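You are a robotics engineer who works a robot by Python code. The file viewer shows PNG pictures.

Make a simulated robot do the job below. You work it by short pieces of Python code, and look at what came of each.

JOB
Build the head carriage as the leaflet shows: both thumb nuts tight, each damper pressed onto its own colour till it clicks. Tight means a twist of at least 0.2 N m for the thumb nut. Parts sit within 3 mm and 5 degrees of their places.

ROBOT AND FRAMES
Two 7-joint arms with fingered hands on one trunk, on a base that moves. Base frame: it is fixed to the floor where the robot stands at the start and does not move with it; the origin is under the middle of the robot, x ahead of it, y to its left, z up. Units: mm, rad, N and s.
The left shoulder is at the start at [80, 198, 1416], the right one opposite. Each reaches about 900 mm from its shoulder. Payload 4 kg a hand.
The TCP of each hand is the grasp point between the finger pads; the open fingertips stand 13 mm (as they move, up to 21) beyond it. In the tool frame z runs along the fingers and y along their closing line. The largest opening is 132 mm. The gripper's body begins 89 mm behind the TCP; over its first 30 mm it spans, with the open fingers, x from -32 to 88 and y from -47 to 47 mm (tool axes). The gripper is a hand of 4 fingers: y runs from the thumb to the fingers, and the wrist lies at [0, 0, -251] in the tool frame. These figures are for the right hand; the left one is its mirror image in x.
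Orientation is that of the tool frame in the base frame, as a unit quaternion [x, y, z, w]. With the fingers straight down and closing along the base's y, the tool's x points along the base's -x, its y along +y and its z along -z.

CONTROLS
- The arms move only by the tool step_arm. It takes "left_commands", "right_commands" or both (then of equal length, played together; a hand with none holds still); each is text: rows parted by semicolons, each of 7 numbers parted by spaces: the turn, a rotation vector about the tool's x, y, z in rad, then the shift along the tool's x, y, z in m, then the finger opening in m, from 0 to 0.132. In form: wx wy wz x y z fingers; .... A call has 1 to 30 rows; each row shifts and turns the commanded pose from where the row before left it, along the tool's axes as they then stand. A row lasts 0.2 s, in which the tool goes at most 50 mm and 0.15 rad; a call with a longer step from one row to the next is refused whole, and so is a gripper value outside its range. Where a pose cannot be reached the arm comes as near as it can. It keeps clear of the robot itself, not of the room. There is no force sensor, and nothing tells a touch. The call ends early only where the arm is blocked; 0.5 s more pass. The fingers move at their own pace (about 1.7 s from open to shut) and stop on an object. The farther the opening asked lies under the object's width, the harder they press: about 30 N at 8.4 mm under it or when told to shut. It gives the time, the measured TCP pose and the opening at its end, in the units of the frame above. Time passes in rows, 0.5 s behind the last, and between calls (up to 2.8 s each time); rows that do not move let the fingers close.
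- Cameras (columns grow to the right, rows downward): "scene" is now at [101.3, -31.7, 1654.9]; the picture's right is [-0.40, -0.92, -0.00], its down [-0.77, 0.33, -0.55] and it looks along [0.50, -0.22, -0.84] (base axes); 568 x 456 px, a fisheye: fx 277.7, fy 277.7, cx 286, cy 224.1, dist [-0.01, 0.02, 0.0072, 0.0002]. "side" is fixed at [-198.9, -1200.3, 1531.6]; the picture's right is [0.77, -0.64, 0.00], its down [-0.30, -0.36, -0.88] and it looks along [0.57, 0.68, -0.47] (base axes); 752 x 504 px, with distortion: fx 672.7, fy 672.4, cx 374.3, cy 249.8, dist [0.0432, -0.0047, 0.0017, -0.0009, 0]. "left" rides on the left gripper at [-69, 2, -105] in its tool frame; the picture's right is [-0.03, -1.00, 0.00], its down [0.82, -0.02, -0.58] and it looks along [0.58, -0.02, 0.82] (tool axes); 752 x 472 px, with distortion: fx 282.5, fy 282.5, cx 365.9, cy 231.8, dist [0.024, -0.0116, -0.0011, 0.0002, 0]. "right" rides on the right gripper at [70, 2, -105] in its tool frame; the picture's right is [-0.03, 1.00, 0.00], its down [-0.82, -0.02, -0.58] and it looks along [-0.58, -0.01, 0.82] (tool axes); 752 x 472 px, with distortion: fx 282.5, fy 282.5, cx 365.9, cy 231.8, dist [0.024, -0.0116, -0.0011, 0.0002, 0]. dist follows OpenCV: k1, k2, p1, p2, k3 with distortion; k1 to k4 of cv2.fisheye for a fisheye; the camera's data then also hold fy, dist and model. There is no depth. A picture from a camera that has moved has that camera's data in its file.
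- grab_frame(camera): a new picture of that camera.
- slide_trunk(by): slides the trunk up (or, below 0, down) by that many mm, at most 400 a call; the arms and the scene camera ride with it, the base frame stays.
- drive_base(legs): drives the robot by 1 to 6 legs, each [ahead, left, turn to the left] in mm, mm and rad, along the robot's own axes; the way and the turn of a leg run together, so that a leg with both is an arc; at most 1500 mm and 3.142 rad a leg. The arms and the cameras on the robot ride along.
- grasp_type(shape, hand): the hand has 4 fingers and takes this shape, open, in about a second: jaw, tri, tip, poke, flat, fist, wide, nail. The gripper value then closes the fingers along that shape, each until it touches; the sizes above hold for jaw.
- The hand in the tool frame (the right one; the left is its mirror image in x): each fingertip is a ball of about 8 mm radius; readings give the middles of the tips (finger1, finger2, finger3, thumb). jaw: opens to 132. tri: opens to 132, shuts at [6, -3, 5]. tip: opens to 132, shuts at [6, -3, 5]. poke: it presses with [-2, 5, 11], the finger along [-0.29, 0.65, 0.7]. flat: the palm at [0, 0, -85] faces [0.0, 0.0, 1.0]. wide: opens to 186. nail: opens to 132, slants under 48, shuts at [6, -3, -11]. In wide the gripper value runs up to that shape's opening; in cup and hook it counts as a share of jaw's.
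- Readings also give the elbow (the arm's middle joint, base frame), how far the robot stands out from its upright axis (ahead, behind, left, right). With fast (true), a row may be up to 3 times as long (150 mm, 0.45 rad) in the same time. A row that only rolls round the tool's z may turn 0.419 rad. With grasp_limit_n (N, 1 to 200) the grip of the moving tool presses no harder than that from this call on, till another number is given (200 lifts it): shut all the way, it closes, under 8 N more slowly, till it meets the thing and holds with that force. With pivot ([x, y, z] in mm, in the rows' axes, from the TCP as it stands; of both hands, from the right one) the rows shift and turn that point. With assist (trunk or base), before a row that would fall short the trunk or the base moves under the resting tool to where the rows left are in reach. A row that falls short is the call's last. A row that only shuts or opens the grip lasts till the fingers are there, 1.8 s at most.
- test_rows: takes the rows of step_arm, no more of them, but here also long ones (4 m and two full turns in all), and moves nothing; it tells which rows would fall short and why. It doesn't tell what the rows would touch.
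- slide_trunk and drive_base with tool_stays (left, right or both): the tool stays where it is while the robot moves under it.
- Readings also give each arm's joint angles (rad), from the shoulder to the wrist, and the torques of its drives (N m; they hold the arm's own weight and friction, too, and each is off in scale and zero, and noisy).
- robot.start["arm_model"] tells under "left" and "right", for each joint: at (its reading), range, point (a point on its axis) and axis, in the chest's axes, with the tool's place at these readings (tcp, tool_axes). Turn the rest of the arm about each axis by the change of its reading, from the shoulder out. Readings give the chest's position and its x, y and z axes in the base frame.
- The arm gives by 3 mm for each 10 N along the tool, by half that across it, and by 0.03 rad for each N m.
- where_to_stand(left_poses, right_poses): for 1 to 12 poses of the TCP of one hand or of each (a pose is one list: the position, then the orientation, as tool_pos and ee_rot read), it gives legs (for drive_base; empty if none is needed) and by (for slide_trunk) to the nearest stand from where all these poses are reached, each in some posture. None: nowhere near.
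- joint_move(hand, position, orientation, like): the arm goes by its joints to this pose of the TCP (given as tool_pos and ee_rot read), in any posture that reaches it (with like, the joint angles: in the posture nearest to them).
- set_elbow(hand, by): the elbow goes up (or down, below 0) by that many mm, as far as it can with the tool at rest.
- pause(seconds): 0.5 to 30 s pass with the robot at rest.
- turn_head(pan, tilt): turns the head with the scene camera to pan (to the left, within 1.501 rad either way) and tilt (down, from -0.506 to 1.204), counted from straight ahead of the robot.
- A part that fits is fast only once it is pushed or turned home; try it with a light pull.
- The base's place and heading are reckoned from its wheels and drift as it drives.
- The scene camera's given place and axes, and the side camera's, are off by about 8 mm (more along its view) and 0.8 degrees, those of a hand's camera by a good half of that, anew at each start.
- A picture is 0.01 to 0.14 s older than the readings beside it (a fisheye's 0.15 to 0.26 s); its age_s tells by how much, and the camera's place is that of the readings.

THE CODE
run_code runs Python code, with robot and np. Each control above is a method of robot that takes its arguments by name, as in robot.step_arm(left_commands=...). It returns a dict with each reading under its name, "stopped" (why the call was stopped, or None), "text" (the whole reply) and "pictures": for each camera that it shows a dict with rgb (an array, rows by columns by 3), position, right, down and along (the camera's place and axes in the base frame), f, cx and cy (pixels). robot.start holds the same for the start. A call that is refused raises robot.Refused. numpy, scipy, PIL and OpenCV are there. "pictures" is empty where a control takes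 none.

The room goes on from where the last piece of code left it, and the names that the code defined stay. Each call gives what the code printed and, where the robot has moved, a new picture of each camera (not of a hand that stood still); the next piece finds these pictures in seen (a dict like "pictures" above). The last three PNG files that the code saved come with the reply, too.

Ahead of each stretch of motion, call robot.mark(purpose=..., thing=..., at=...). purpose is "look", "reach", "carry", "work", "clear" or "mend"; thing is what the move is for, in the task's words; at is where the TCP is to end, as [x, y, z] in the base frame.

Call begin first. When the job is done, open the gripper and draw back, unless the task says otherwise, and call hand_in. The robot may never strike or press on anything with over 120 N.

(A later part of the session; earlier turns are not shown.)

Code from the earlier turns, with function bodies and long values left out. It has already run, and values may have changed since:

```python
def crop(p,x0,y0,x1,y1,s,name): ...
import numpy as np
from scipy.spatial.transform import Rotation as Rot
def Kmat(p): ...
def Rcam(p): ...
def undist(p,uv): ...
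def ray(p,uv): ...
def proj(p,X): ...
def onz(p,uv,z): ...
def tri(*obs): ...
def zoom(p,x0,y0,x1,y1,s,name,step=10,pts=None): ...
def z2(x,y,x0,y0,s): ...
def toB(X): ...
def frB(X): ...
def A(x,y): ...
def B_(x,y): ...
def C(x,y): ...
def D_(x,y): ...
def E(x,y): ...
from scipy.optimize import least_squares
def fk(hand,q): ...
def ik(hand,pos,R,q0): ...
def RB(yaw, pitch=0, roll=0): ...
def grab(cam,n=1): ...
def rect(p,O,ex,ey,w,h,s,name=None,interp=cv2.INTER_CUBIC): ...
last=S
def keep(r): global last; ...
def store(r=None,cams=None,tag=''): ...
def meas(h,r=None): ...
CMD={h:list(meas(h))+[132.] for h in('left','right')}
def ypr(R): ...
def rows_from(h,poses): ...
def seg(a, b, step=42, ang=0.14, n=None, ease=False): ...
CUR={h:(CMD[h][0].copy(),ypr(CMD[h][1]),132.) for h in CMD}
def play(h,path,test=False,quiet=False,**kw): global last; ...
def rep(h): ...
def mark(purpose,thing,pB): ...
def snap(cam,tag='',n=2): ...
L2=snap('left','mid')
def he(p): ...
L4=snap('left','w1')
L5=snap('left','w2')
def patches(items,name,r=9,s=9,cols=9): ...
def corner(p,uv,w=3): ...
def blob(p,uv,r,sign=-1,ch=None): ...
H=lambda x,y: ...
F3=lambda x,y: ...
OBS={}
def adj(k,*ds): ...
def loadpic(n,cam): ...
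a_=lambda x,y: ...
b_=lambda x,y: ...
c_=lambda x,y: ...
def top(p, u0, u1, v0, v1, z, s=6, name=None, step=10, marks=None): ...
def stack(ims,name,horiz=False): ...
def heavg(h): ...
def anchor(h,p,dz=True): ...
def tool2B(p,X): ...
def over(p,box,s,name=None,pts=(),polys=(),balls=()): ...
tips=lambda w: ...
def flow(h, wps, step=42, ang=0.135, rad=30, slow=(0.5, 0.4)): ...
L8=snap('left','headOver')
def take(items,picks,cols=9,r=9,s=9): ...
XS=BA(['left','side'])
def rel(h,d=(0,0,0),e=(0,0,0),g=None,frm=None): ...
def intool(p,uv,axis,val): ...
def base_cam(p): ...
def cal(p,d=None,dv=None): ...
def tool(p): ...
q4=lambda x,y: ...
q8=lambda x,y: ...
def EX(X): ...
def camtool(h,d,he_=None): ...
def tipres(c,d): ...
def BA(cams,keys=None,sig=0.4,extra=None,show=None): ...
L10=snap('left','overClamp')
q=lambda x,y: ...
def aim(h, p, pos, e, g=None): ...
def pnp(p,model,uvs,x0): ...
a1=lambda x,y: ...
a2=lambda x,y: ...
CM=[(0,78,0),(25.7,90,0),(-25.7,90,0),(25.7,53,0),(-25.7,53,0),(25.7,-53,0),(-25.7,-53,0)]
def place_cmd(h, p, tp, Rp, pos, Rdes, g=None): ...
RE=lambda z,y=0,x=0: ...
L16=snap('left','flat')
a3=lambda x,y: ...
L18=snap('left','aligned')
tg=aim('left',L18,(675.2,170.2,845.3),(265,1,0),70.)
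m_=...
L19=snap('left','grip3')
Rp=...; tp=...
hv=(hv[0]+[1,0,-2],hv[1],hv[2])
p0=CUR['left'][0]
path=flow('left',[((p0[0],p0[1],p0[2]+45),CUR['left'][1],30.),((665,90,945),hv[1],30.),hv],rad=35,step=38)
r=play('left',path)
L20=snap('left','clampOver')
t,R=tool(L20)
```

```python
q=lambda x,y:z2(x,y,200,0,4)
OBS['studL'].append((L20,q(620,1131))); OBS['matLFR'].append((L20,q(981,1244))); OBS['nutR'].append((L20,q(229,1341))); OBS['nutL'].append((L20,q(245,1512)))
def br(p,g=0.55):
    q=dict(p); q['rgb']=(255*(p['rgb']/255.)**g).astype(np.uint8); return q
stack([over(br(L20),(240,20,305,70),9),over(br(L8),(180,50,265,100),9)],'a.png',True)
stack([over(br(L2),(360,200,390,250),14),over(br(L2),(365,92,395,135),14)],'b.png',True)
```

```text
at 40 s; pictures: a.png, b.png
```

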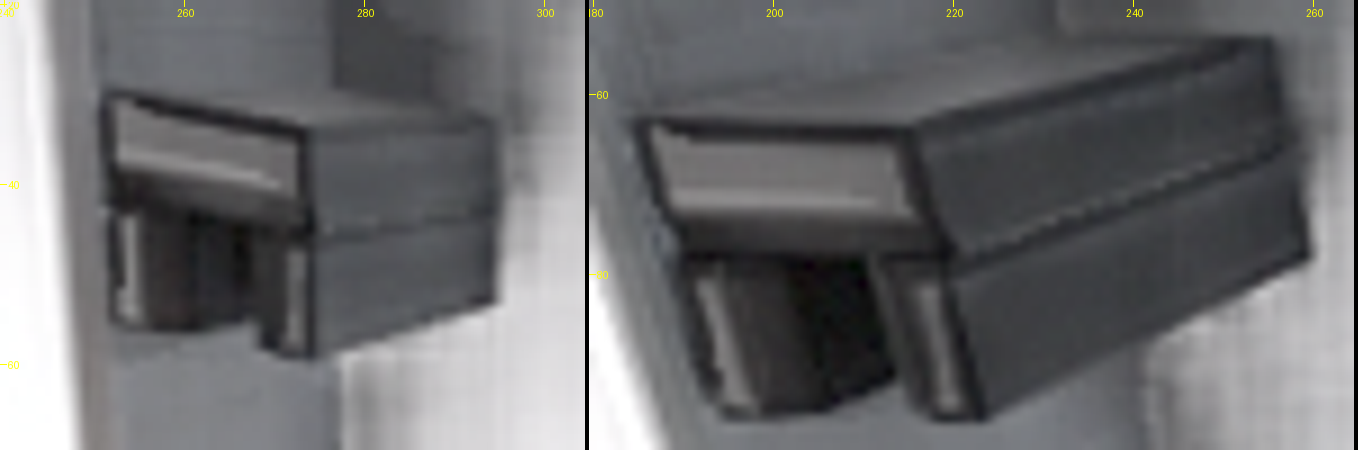

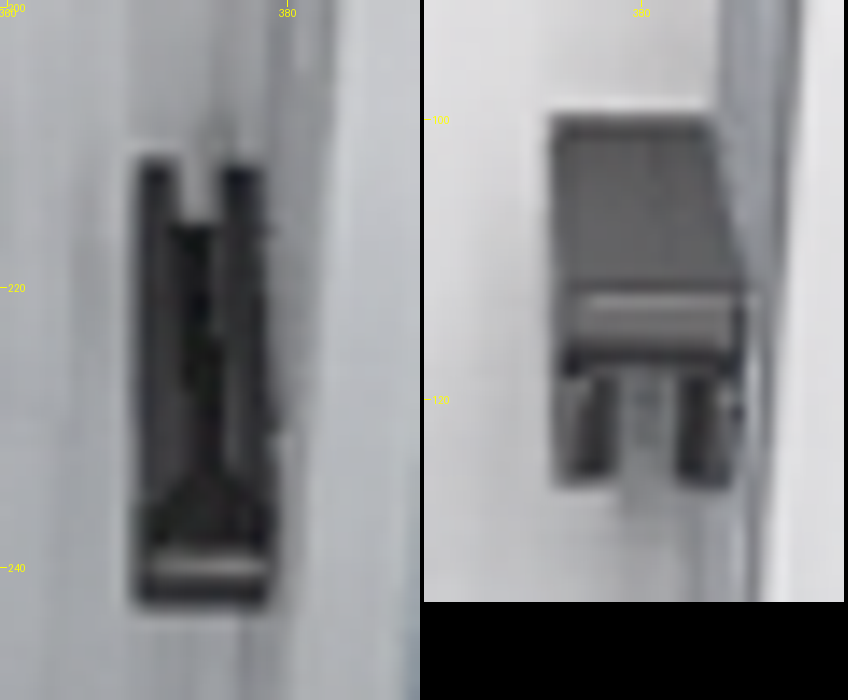

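```python
u20=lambda x,y:z2(x,y,240,20,9); u8=lambda x,y:z2(x-589,y,180,50,9); u2=lambda x,y:z2(x,y,360,200,14)
OBS['postR_ft']=[(L20,u20(305,128)),(L8,u8(914,122)),(L2,u2(133,608))]
OBS['postR_bt']=[(L20,u20(103,90)),(L8,u8(637,118)),(L2,u2(270,610))]
OBS['postR_fi']=[(L20,u20(499,302)),(L8,u8(1311,257)),(L2,u2(136,156))]
OBS['postR_fo']=[(L20,u20(494,116)),(L8,u8(1269,37))]
def EX2(X): return EX(X)+[(X['postR_fi'][2]-X['frFRi'][2])/.4,(X['postR_fo'][2]-X['frFRi'][2])/.4]
XS.update(BA(['left','side'],extra=EX2,show=['stud','post','nut','fr']))
q10=lambda x,y:z2(x,y,180,0,4)
uv10=[OBS['holeR'][-1][1],OBS['holeL'][-1][1],q10(604,1255),q10(891,1243),q10(594,1105),q10(910,1101),q10(535,385),q10(1016,389)]
def cm(w,a,b): return np.array([(0,-78.1,0),(0,78.1,0),(w,b,0),(-w,b,0),(w,a,0),(-w,a,0),(w,-a,0),(-w,-a,0)])
rr=least_squares(lambda x:(proj(cal(L10),cm(*x[6:])@Rot.from_euler('ZYX',x[3:6],degrees=True).as_matrix().T+x[:3])-np.array(uv10)).ravel(),[663,168,838,-2,-13,0,25.7,53,90]); print(rr.x,rr.fun)
CM2=cm(*rr.x[6:])[1:]
uv20=[blob(L20,q(608,1319),9,ch=[1,0,0]),q(425,1351),q(769,1383),q(432,1181),q(821,1221),q(464,219),q(1127,325)]
tp,Rp=pnp(L20,CM2,uv20,[642,-108,937,0,0,0]); print(np.array([(0,78.1,-6),(0,-78.1,-6)])@Rp.T+tp); print(tool(L20)[0],ypr(tool(L20)[1]))
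top(L20,610,675,-165,-40,880.5,10,'a.png')
```

```text
left [-2.73  2.14  8.63 -1.58 -1.36  0.83] +- [0.27 0.32 0.35 1.34 1.4  1.34] tip [-0.47  2.32  0.99  1.3  -0.3   0.28  0.65  0.05]
side [-5.29 -4.03  2.16 -1.39 -1.13  5.98] +- [3.21 3.09 5.17 2.56 2.62 2.87] tip []
rms 0.18 view rms [0.43 0.43 0.34 0.42 0.44 0.73] []
   nutR [735.67 130.43 839.46] [0.47 0.42 0.71]
   studL [641.86 -29.55 897.06] [0.28 0.35 0.61]
   studR [ 641.92 -185.82  896.96] [0.39 0.45 0.62]
   frFL [614.83 -41.23 863.61] [0.35 0.38 0.77]
   frFR [ 614.49 -174.19  863.57] [0.4  0.41 0.77]
   frFLi [618.6  -46.57 857.38] [0.36 0.38 0.78]
   frFRi [ 617.86 -170.13  857.4 ] [0.42 0.46 0.79]
   nutL [736.56 223.07 840.03] [0.61 0.76 0.79]
   frBR [ 669.55 -174.01  863.54] [0.37 0.41 0.8 ]
   postR_ft [ 691.56 -161.98  896.89] [0.38 0.39 0.79]
   postR_bt [ 700.34 -161.94  897.19] [0.4  0.39 0.77]
   postR_fi [ 691.74 -153.18  857.32] [0.37 0.38 0.81]
   postR_fo [ 691.9  -162.04  857.43] [0.4  0.39 0.88]
[663.12 168.71 837.75  -1.83 -12.84   0.1   25.95  53.23  89.66] [ 0.4  -0.01 -0.01 -0.07  0.24 -0.45 -0.11  0.42 -0.18  0.47  0.31 -0.35 -0.25 -0.15 -0.37  0.14]
pose [ 642.62 -107.89  934.35    0.58   -0.26    0.22] rms 0.35
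[[ 641.86  -29.77  928.65]
 [ 643.44 -185.96  928.05]]
[ 642.24 -106.94  935.87] [-82.6    0.61  -0.07]
at 40 s; pictures: a.png
```

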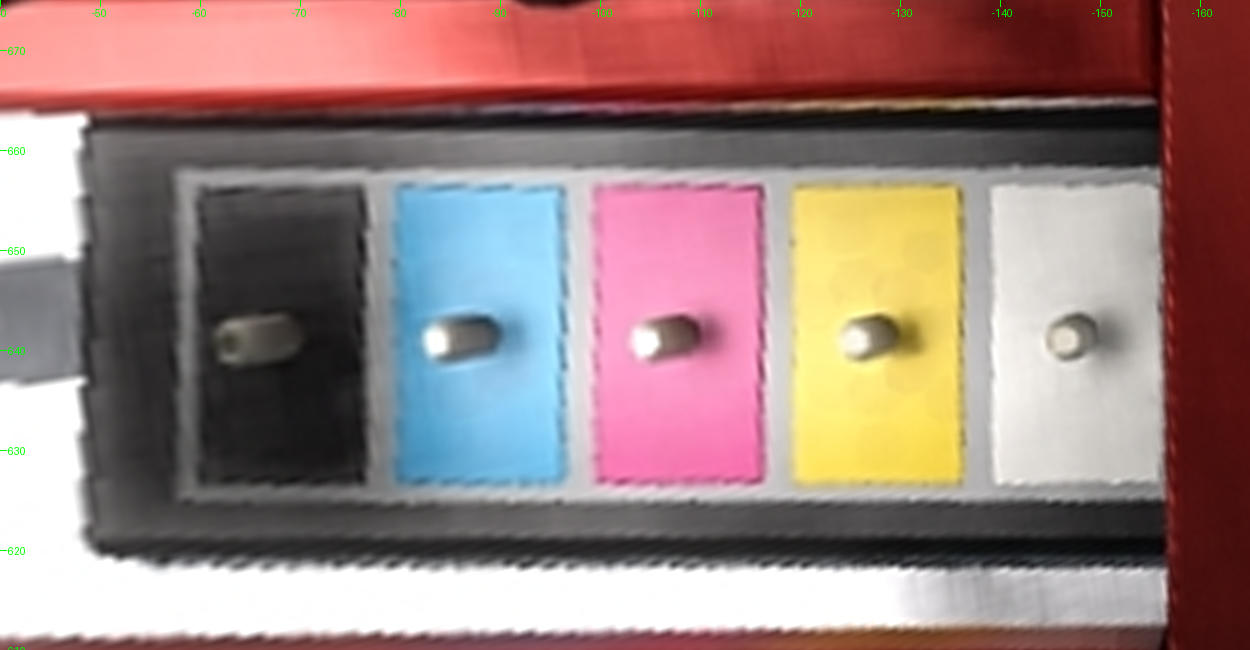

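```python
from scipy import ndimage as ndi
def pads(p,z=880.5,add=True,names='YMC'):
    s=8; u1,v1=665,-55; im=rect(cal(p),[u1,v1,z],[0,-1,0],[-1,0,0],105,48,s).astype(float); out={}
    R_,G_,B__=im[...,0],im[...,1],im[...,2]; sm=im.sum(2)+30
    for k,sc_,v in(('Y',((R_+G_)/2-B__)/sm,-127.6),('M',(R_-G_)/sm,-107.6),('C',(B__-R_)/sm,-87.6)):
        if k not in names: continue
        x0=int((v1-v-11)*s); sub=sc_[:,x0:x0+22*s]; ref=np.percentile(sub[12*s:36*s,5*s:17*s],60); m=ndi.binary_opening(sub>ref*.5,iterations=2)
        l,n=ndi.label(m); m=ndi.binary_fill_holes(l==(1+np.argmax(np.bincount(l.ravel())[1:])))
        ys,xs=np.nonzero(m); X=np.array([u1-(ys.mean()+.5)/s,v1-(x0+xs.mean()+.5)/s,z]); out[k]=X; print(k,X,'area',m.sum()/s/s)
        if add: OBS.setdefault('pad'+k,[]); OBS['pad'+k]=[o for o in OBS['pad'+k] if o[0] is not p]+[(p,tuple(proj(cal(p),X)[0]))]
    return out
pads(L20)
tg=place_cmd('left',L20,tp,Rp,(641.9,-107.7,906.5),np.eye(3)); print(tg)
r=play('left',seg(CUR['left'],tg,n=4,ease=True))
L21=snap('left','clampNear'); pads(L21)
tp,Rp=pnp(L21,CM2,uv20,[642,-108,907,0,0,0]); print(np.array([(0,78.1,-6),(0,-78.1,-6)])@Rp.T+tp); print(tool(L21)[0],ypr(tool(L21)[1]))
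over(L21,(200,0,560,380),3,'a.png',pts=np.array(CM2)@Rp.T+tp)
zoom(snap('side',n=3),370,215,440,300,10,'b.png')
```

```text
Y [ 641.51 -127.88  880.5 ] area 513.1875
M [ 641.48 -107.95  880.5 ] area 518.5625
C [641.41 -87.91 880.5 ] area 520.3125
(array([ 642.08, -106.35,  907.96]), array([276.76,   0.57,  -0.27]), 30.0)
t 40.7 left pos [ 640.69 -107.77  907.5 ] ypr [-83.08   0.44  -0.16] err [-1.4  -1.41 -0.46] rot [0.11 0.12 0.16] w 49.2 
   q [-0.398, 0.213, -0.017, 1.698, 2.222, 2.41, 2.74] tq [-0.77, 15.46, 10.87, 8.01, 0.12, 0.03, -0.05]
Y [ 640.89 -129.    880.5 ] area 512.125
M [ 640.84 -109.32  880.5 ] area 515.234375
C [640.79 -89.65 880.5 ] area 512.65625
pose [ 641.48 -108.64  905.94    0.04   -0.11    0.13] rms 0.35
[[ 641.43  -30.52  900.12]
 [ 641.55 -186.72  899.76]]
[ 641.11 -107.68  907.46] [-83.13   0.45  -0.16]
at 41 s; pictures: scene, left, side, a.png, b.png
```

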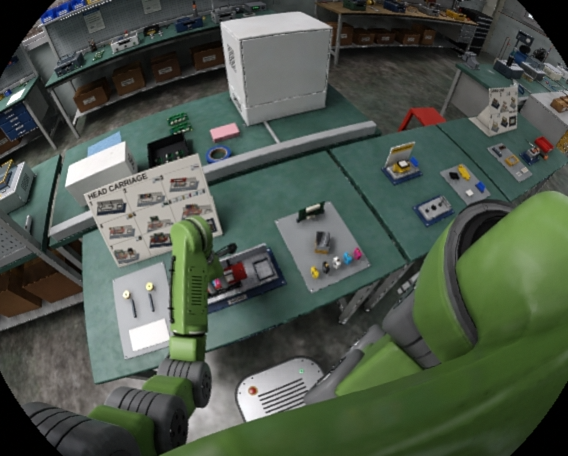

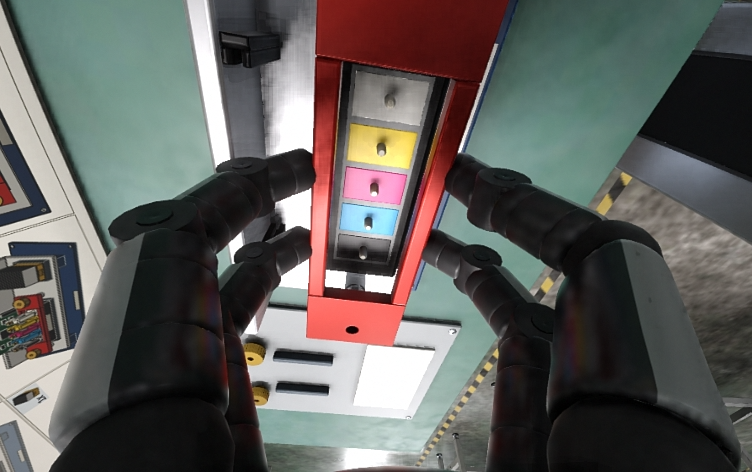

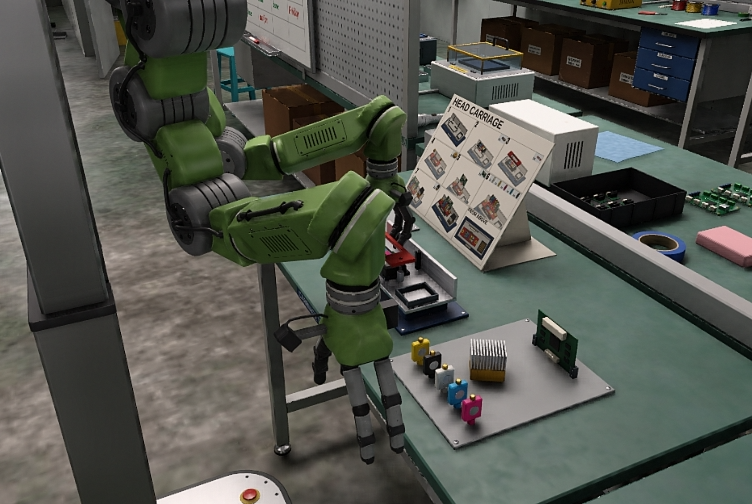

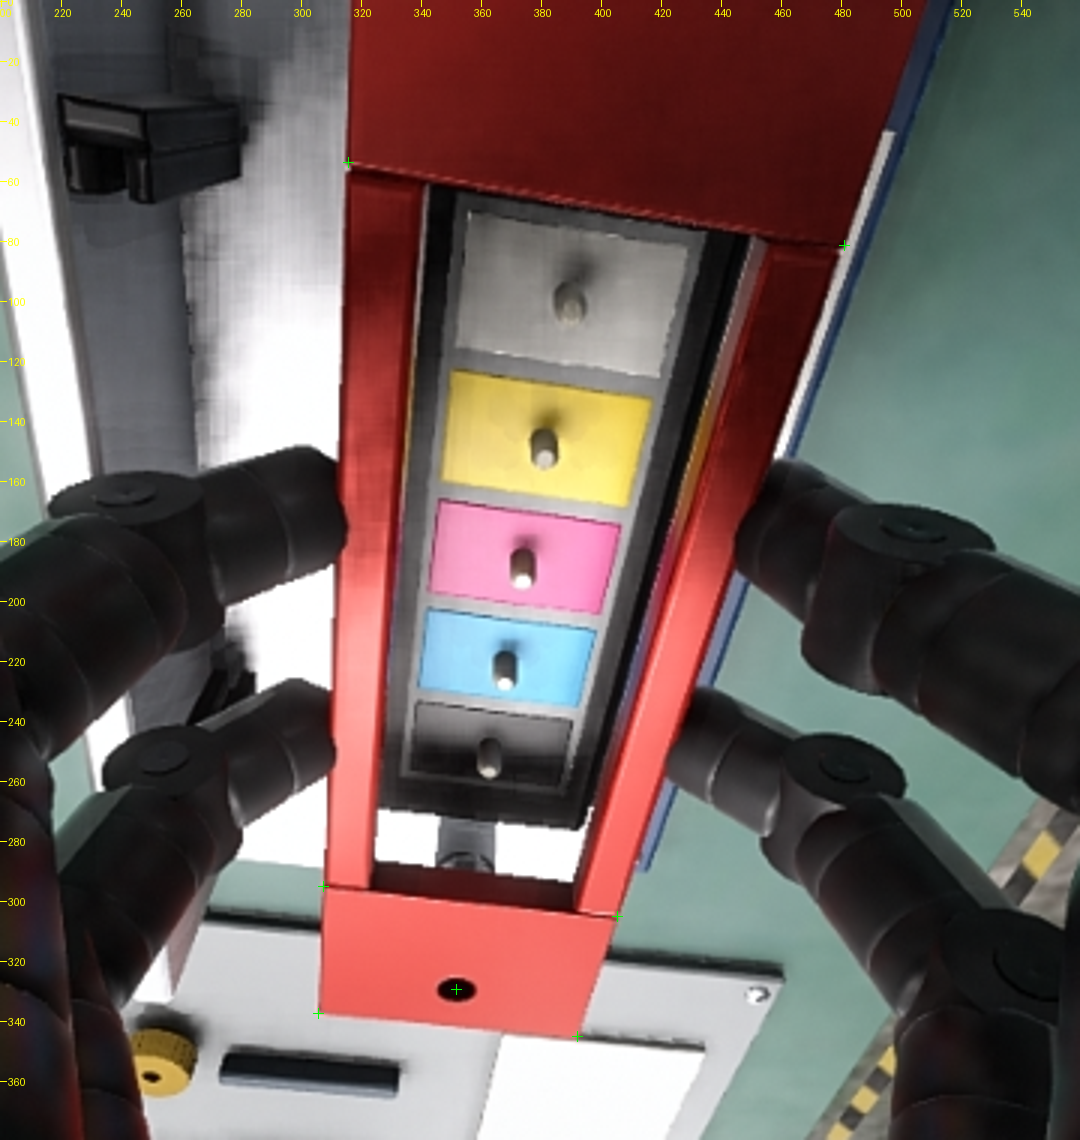

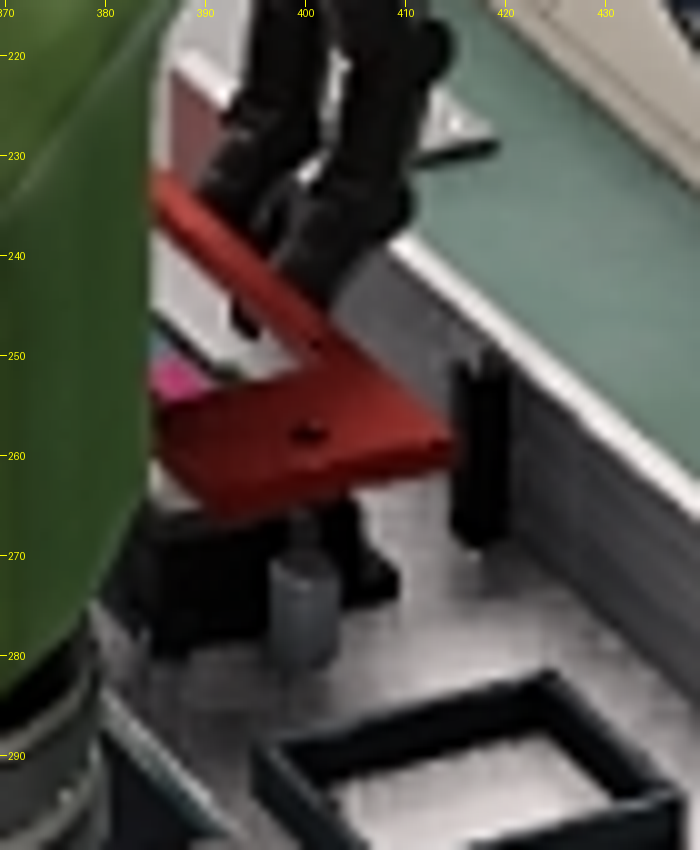

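```python
OBS['postR_ft'].append((L21,a3(145,109))); OBS['postR_bt'].append((L21,a3(58,94))); OBS['postR_fi'].append((L21,a3(241,174))); OBS['matLFR'].append((L21,a3(757,994))); OBS['nutR'].append((L21,a3(151,1076)))
def EX3(X): return EX2(X)+[(X['padY'][2]-X['padM'][2])/.1,(X['padC'][2]-X['padM'][2])/.1]
XS.update(BA(['left','side'],extra=EX3,show=['stud','padY','padM','padC']))
tp,Rp=pnp(L21,CM2,uv20,[642,-108,907,0,0,0]); print(np.array([(0,78.1,-6),(0,-78.1,-6)])@Rp.T+tp); print(tool(L21)[0],ypr(tool(L21)[1]))
```

```text
left [-2.77  2.08  8.62 -2.25 -1.41  1.28] +- [0.26 0.32 0.35 1.31 1.35 1.31] tip [-0.38  2.22  1.09  1.37 -0.21  0.16  0.79  0.08]
side [-5.94 -3.61  0.97 -1.29 -0.71  6.18] +- [3.19 3.08 5.11 2.55 2.61 2.86] tip []
rms 0.17 view rms [0.44 0.54 0.34 0.65 0.43 0.74] []
   studL [641.78 -29.57 896.75] [0.27 0.35 0.59]
   studR [ 641.78 -185.99  896.67] [0.37 0.42 0.61]
   padY [ 641.28 -127.46  878.21] [0.42 1.   3.24]
   padM [ 641.24 -107.27  878.21] [0.42 1.43 3.24]
   padC [641.18 -87.03 878.21] [0.42 1.87 3.24]
pose [ 642.18 -108.14  906.79    0.04   -0.11    0.26] rms 0.35
[[ 642.13  -30.01  901.14]
 [ 642.25 -186.21  900.44]]
[ 641.77 -107.17  908.31] [-83.11   0.48  -0.07]
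at 41 s; pictures: none, as the robot has not moved
```

```python
r=play('left',seg(CUR['left'],rel('left',(-.3,.3,-10.5)),n=3))
dz=meas('left')[0][2]-CMD['left'][0][2]; La=snap('left','clampMid'); dz2=tool(La)[0][2]-CMD['left'][0][2]; print(dz,dz2,blob(La,uv20[0],9,ch=[1,0,0]),uv20[0])
if dz2<2.2 and abs(blob(La,uv20[0],9,ch=[1,0,0])[1]-uv20[0][1])<4:
    r=play('left',seg(CUR['left'],rel('left',(0,0,-12)),n=3,ease=True))
L22=snap('left','clampDown'); print(tool(L22)[0],ypr(tool(L22)[1]),last['left_fingertips'])
over(L22,(200,0,560,400),3,'a.png')
zoom(snap('side',n=3),370,215,440,300,10,'b.png')
```

```text
t 41.6 left pos [ 640.62 -108.3   898.6 ] ypr [-83.08   0.6   -0.13] err [-1.16 -2.25  1.14] rot [ 0.14 -0.04  0.16] w 49.2 
   q [-0.396, 0.213, -0.031, 1.686, 2.26, 2.356, 2.779] tq [-0.6, 14.61, 11.05, 7.97, 0.15, 0.02, -0.09]
1.1362689956280292 1.4241087805886536 (351.6830992509364, 329.859456928839) (351.6173430398584, 329.4900588558634)
t 42.5 left pos [ 640.24 -106.85  886.2 ] ypr [-83.16   0.76  -0.1 ] err [-1.55 -0.8   0.74] rot [ 0.17 -0.2   0.08] w 49.1 
   q [-0.396, 0.215, -0.049, 1.667, 2.302, 2.293, 2.819] tq [-0.11, 13.17, 8.41, 5.73, 0.21, 0.07, -0.05]
[ 639.76 -106.7   886.76] [-83.15   0.74  -0.11] [[-17.6, 28.4, 4.1], [18.0, 32.7, 4.6], [18.0, -29.4, 3.7], [-18.1, -33.3, 5.4]]
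at 43 s; pictures: scene, left, side, a.png, b.png
```

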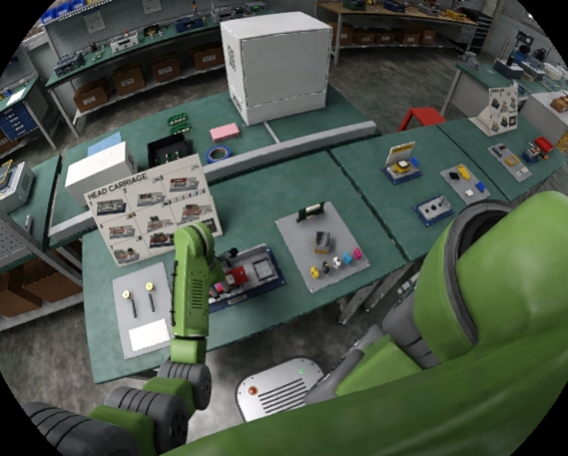

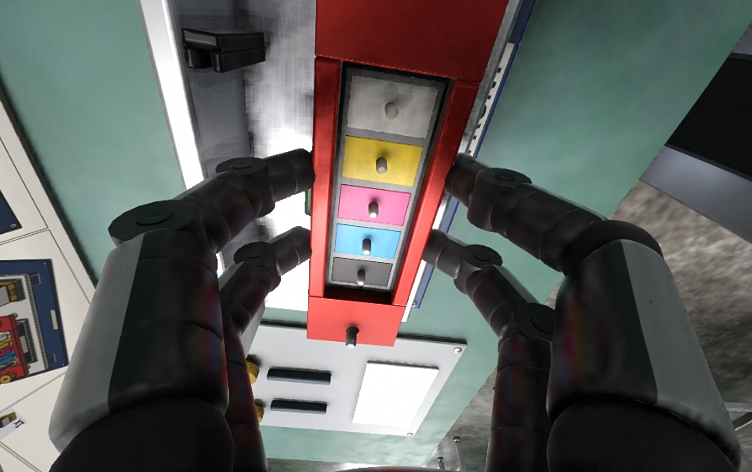

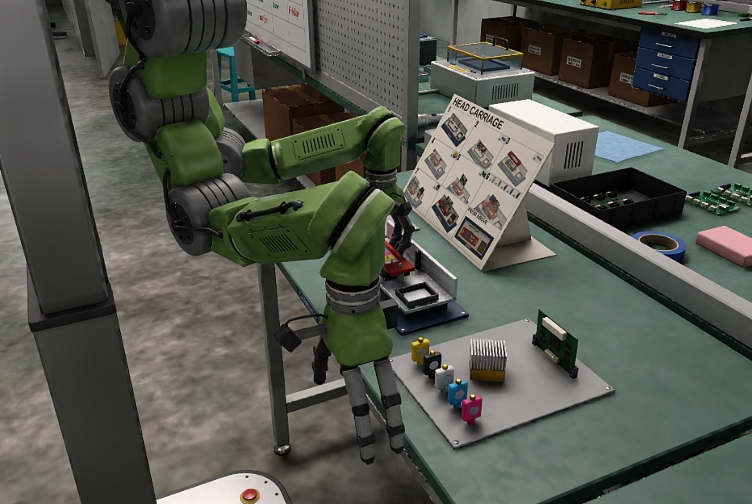

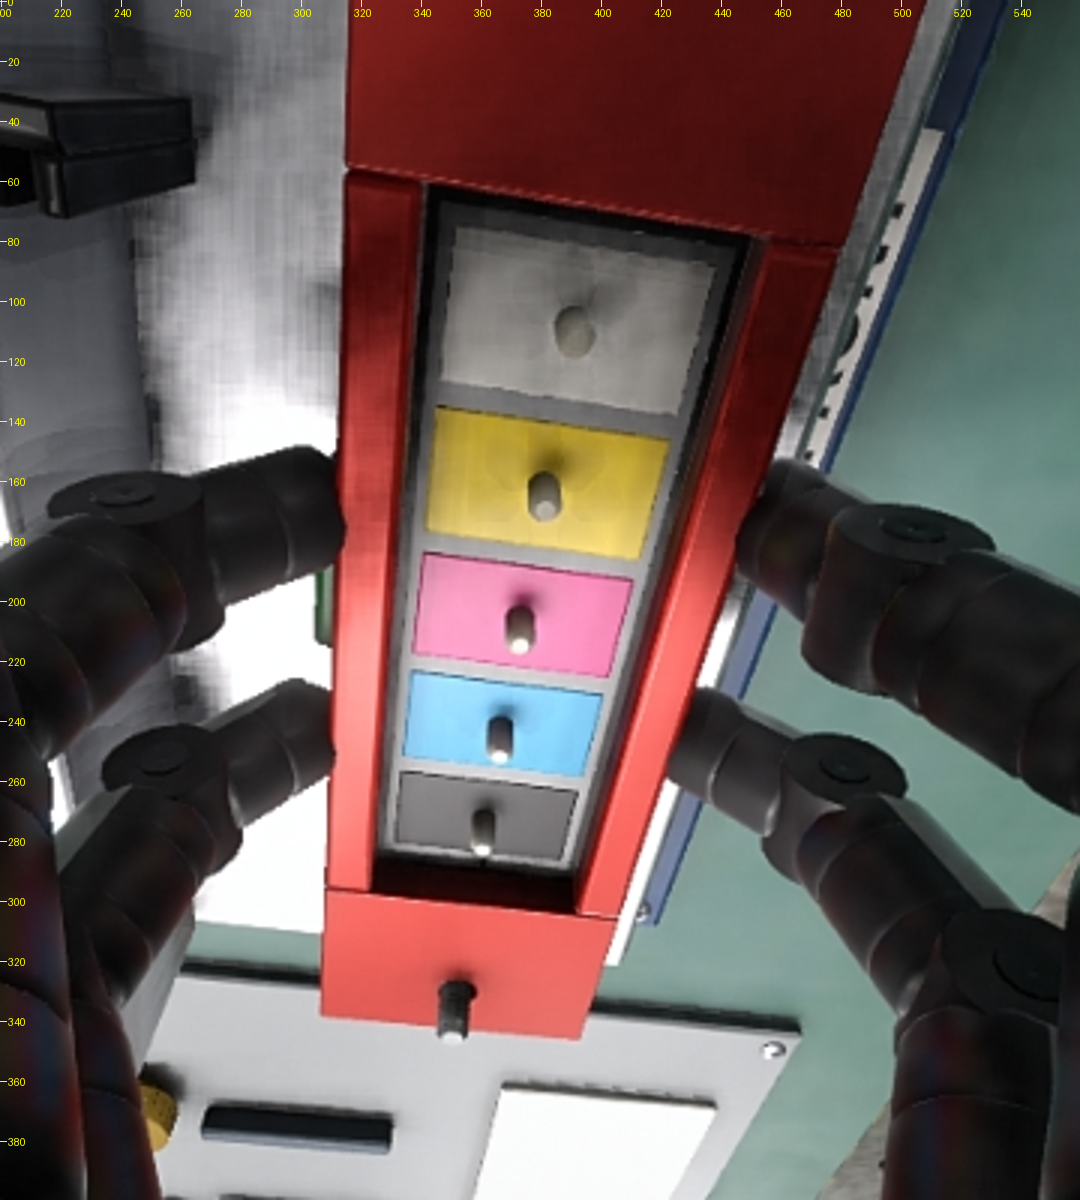

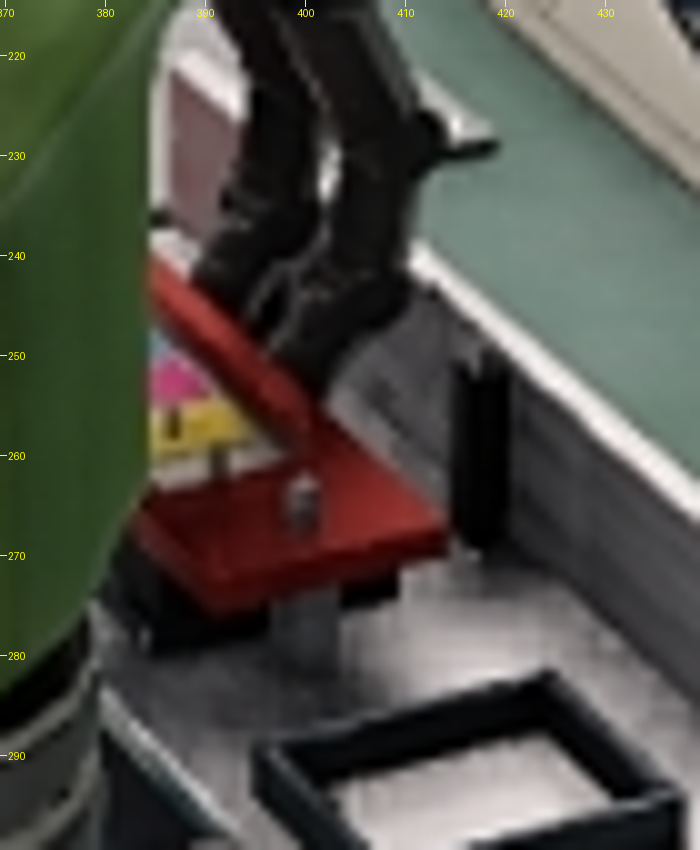

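```python
mark('clear','clamp plate',CUR['left'][0]+[0,0,50])
o=rel('left',g=63.)
r=play('left',[o,o],grasp_limit_n=30); print(r['left_fingertips'])
nR=XS['nutR']; nL=XS['nutL']
stack([top(p,nR[0]-22,nR[0]+22,nR[1]-22,nR[1]+22,nR[2],9,step=5) for p in (L4,L5,L10,L16)],'a.png',True)
stack([over(L8,(255,350,305,430),9),over(L19,(140,65,255,170),7)],'b.png',True)
```

```text
t 44.2 left pos [ 639.28 -106.38  885.  ] ypr [-83.24   0.7   -0.2 ] err [-2.5  -0.33 -0.46] rot [ 0.08 -0.13  0.  ] w 62.5 
   q [-0.394, 0.213, -0.052, 1.665, 2.309, 2.286, 2.822] tq [0.7, 16.52, 12.31, 7.98, -0.16, -0.7, -0.04]
[[-17.6, 37.9, 5.6], [18.0, 40.3, 5.3], [18.7, -40.6, 6.0], [-18.1, -37.9, 4.7]]
at 44 s; pictures: scene, left, side, a.png, b.png
```

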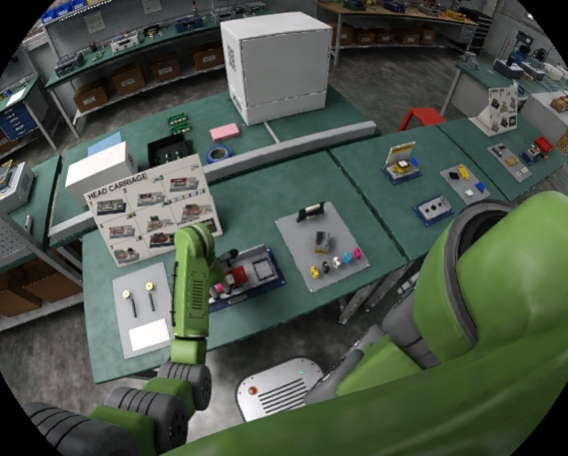

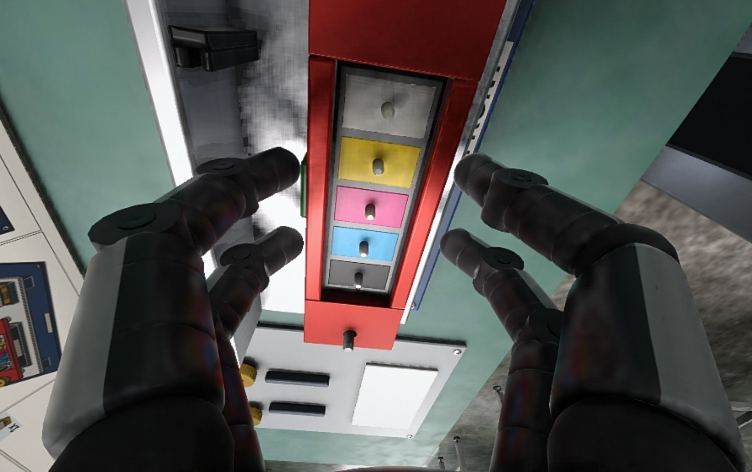

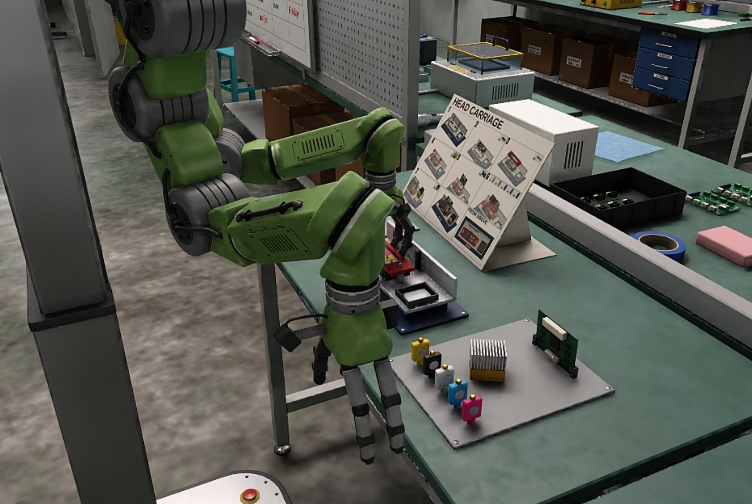

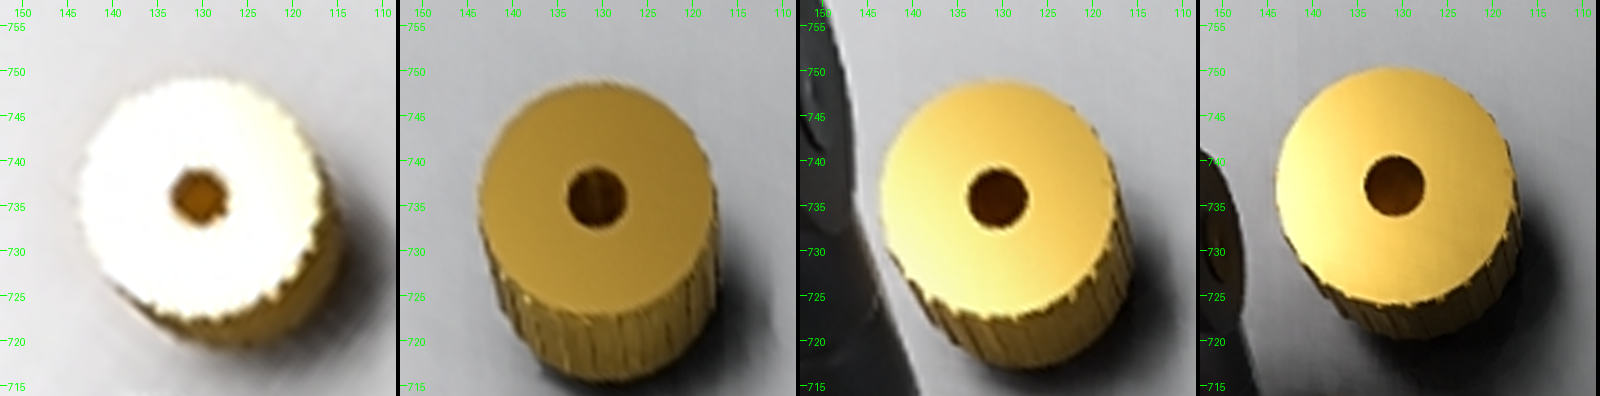

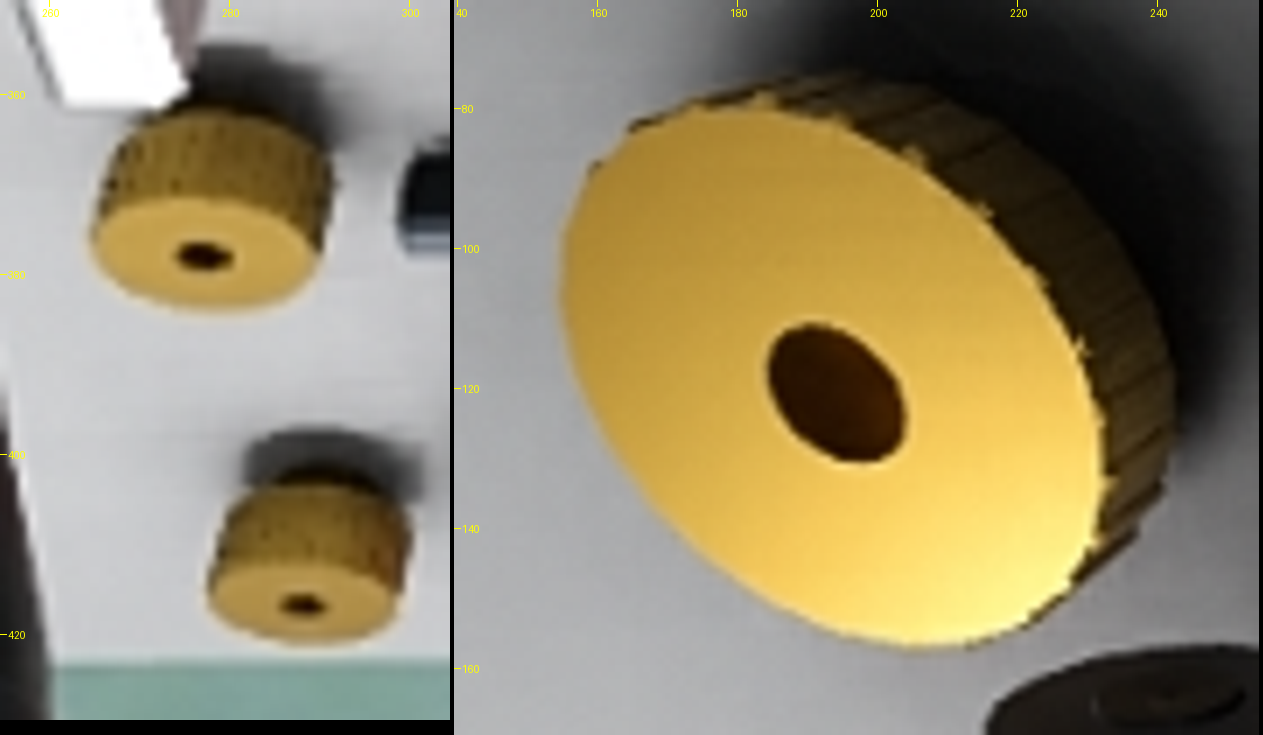

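```python
mark('reach','thumb nut',(735.7,130.4,840))
p0=CUR['left'][0]
path=flow('left',[((p0[0]-2,p0[1],935),(276,0,0),63.),((725,100,925),(270,0,0),63.),((737,130.4,885),(270,0,0),63.)],rad=35)
r=play('left',path)
last=robot.grasp_type(shape='tri',hand='left'); print(last['text'].split('left_joint')[0]); CMD['left'][2]=132.; CUR['left']=(CUR['left'][0],CUR['left'][1],132.)
L23=snap('left','tri')
```

```text
t 46.6 left pos [735.81 131.78 886.  ] ypr [-89.68  -0.27   0.21] err [-1.19  1.38  1.  ] rot [0.21 0.27 0.32] w 63.2 
   q [0.169, 0.447, -0.054, 1.337, 2.393, 2.149, 2.229] tq [-1.0, 18.37, 12.53, 7.48, 0.1, -0.02, -0.02]
clock: 47.5
left_tool_pos: [744.8, -62.9, 886.0]
left_ee_rot: [0.792, 0.611, 0.0, -0.002]
left_gripper_width: 127.8
left_shape: tri
left_fingertips: [[-18.2, 73.0, 5.1], [18.0, 73.6, 4.8], [17.3, -72.5, 5.0], [-17.8, -73.6, 6.6]]
at 47 s; pictures: scene, left, side
```

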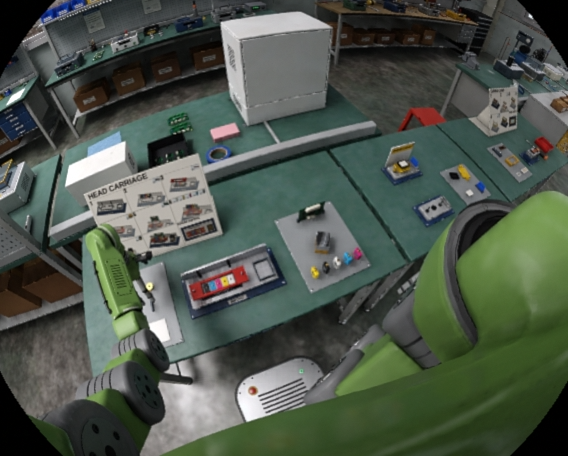

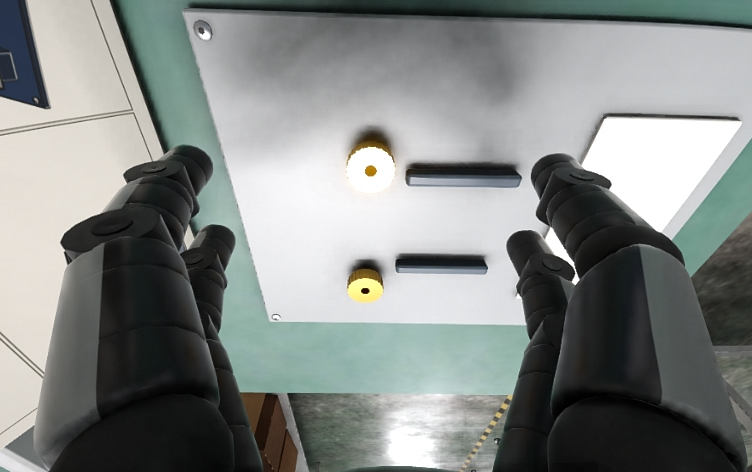

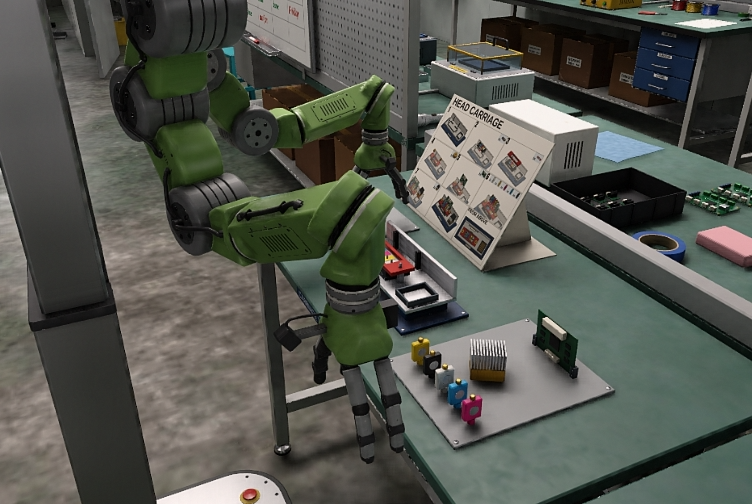

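```python
OBS['nutR'].append((L23,blob(L23,(370.5,171),8,ch=[0,1,0]))); OBS['nutL'].append((L23,blob(L23,(365,290.5),6,ch=[0,1,0])))
OBS['matLBR'].append((L23,(203,30))); OBS['matLBL'].append((L23,(276,317)))
XS.update(BA(['left','side'],extra=EX3,show=['nut']))
tg=aim('left',L23,(XS['nutR'][0],XS['nutR'][1]+3,864),(270,0,0),40.)
r=play('left',seg(CUR['left'],tg,n=6)); print(r['left_fingertips'])
L24=snap('left','tri40')
```

```text
left [-2.8   2.14  8.63 -1.79 -1.32  1.69] +- [0.26 0.31 0.35 1.28 1.32 1.24] tip [-0.35  2.12  1.12  1.42 -0.14  0.1   0.83  0.14]
side [-5.89 -3.23  2.54 -0.94 -0.72  5.98] +- [3.13 3.08 4.91 2.56 2.57 2.85] tip []
rms 0.18 view rms [0.43 0.55 0.37 0.88 0.42 0.8 ] []
   nutR [736.07 130.38 838.98] [0.37 0.38 0.63]
   nutL [736.96 223.59 839.73] [0.49 0.66 0.7 ]
t 49.2 left pos [736.61 131.89 863.7 ] ypr [-90.49  -0.    -0.  ] err [-0.93 -0.93  0.46] rot [ 0.11  0.29 -0.36] w 41.0 
   q [0.175, 0.461, -0.086, 1.283, 2.463, 2.032, 2.283] tq [0.02, 18.9, 12.53, 7.4, 0.05, 0.16, -0.11]
[[-18.0, 28.2, 5.1], [18.5, 28.5, 6.0], [18.1, -28.4, 4.8], [-18.7, -30.4, 5.9]]
at 49 s; pictures: scene, left, side
```

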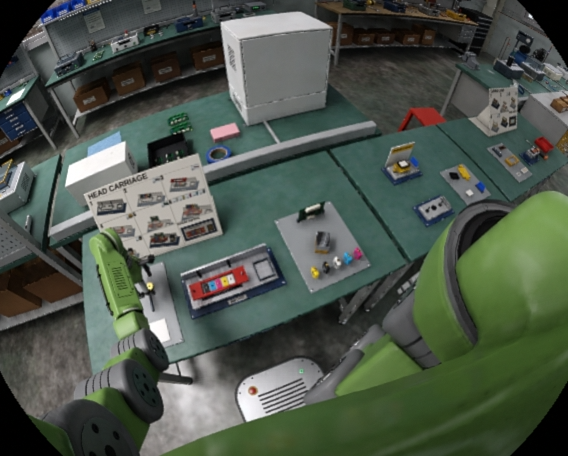

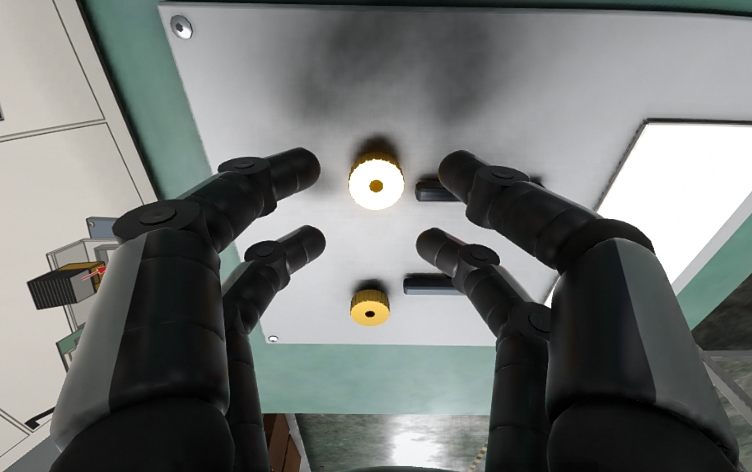

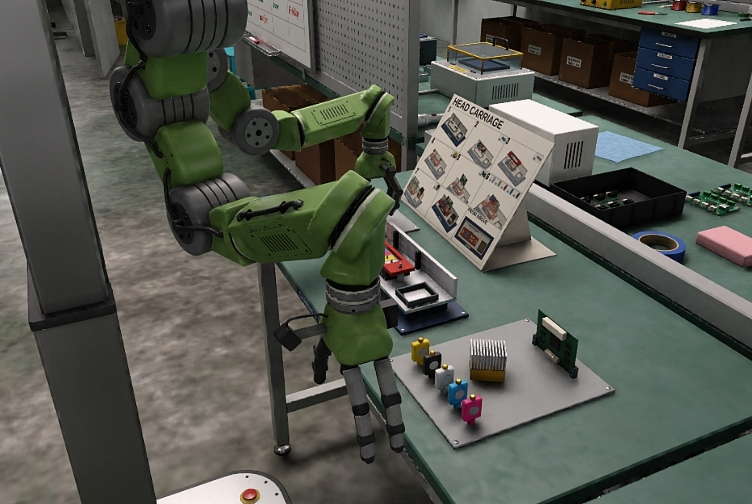

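```python
OBS['nutR'].append((L24,blob(L24,(376.5,186),9,ch=[0,1,0]))); OBS['nutL'].append((L24,blob(L24,(370,313.5),7,ch=[0,1,0])))
OBS['matLBR'].append((L24,(181.5,27))); OBS['matLBL'].append((L24,(273,338.7)))
XS.update(BA(['left','side'],extra=EX3,show=['nut'])); print(tool(L24)[0])
tg=aim('left',L24,(XS['nutR'][0],XS['nutR'][1],841.0),(270,0,0),20.)
r=play('left',seg(CUR['left'],tg,n=4,ease=True)+[(tg[0],tg[1],0.)],grasp_limit_n=200); print(r['left_fingertips'])
L25=snap('left','nutgrip'); print(tool(L25)[0],ypr(tool(L25)[1]))
over(L25,(280,120,470,300),6,'a.png',balls=[(X,8) for X in tool2B(L25,last['left_fingertips'])],pts=[XS['nutR']])
```

```text
left [-2.84  2.19  8.62 -1.41 -1.29  1.69] +- [0.25 0.31 0.35 1.27 1.29 1.19] tip [-0.28  2.08  1.23  1.38 -0.07  0.08  0.89  0.12]
side [-5.82 -3.2   3.88 -0.83 -0.78  5.85] +- [3.1  3.08 4.81 2.56 2.56 2.84] tip []
rms 0.18 view rms [0.44 0.54 0.37 0.81 0.4  0.84] []
   nutR [735.97 130.18 839.09] [0.34 0.36 0.6 ]
   nutL [736.84 223.5  839.9 ] [0.44 0.63 0.66]
[737.39 132.82 863.68]
t 51.6 left pos [734.57 129.07 840.1 ] ypr [-90.     0.16   0.02] err [-1.55 -1.11 -0.46] rot [ 0.08  0.04 -0.31] w 0.0 
   q [0.168, 0.475, -0.115, 1.223, 2.519, 1.925, 2.353] tq [0.22, 19.4, 11.93, 7.54, 0.16, 0.09, -0.06]
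[[-18.9, 5.4, 2.6], [18.5, 3.4, 3.5], [18.3, -3.7, 4.2], [-18.4, -3.1, 3.7]]
[735.24 129.66 839.94] [-89.98   0.11   0.01]
at 52 s; pictures: scene, left, side, a.png
```

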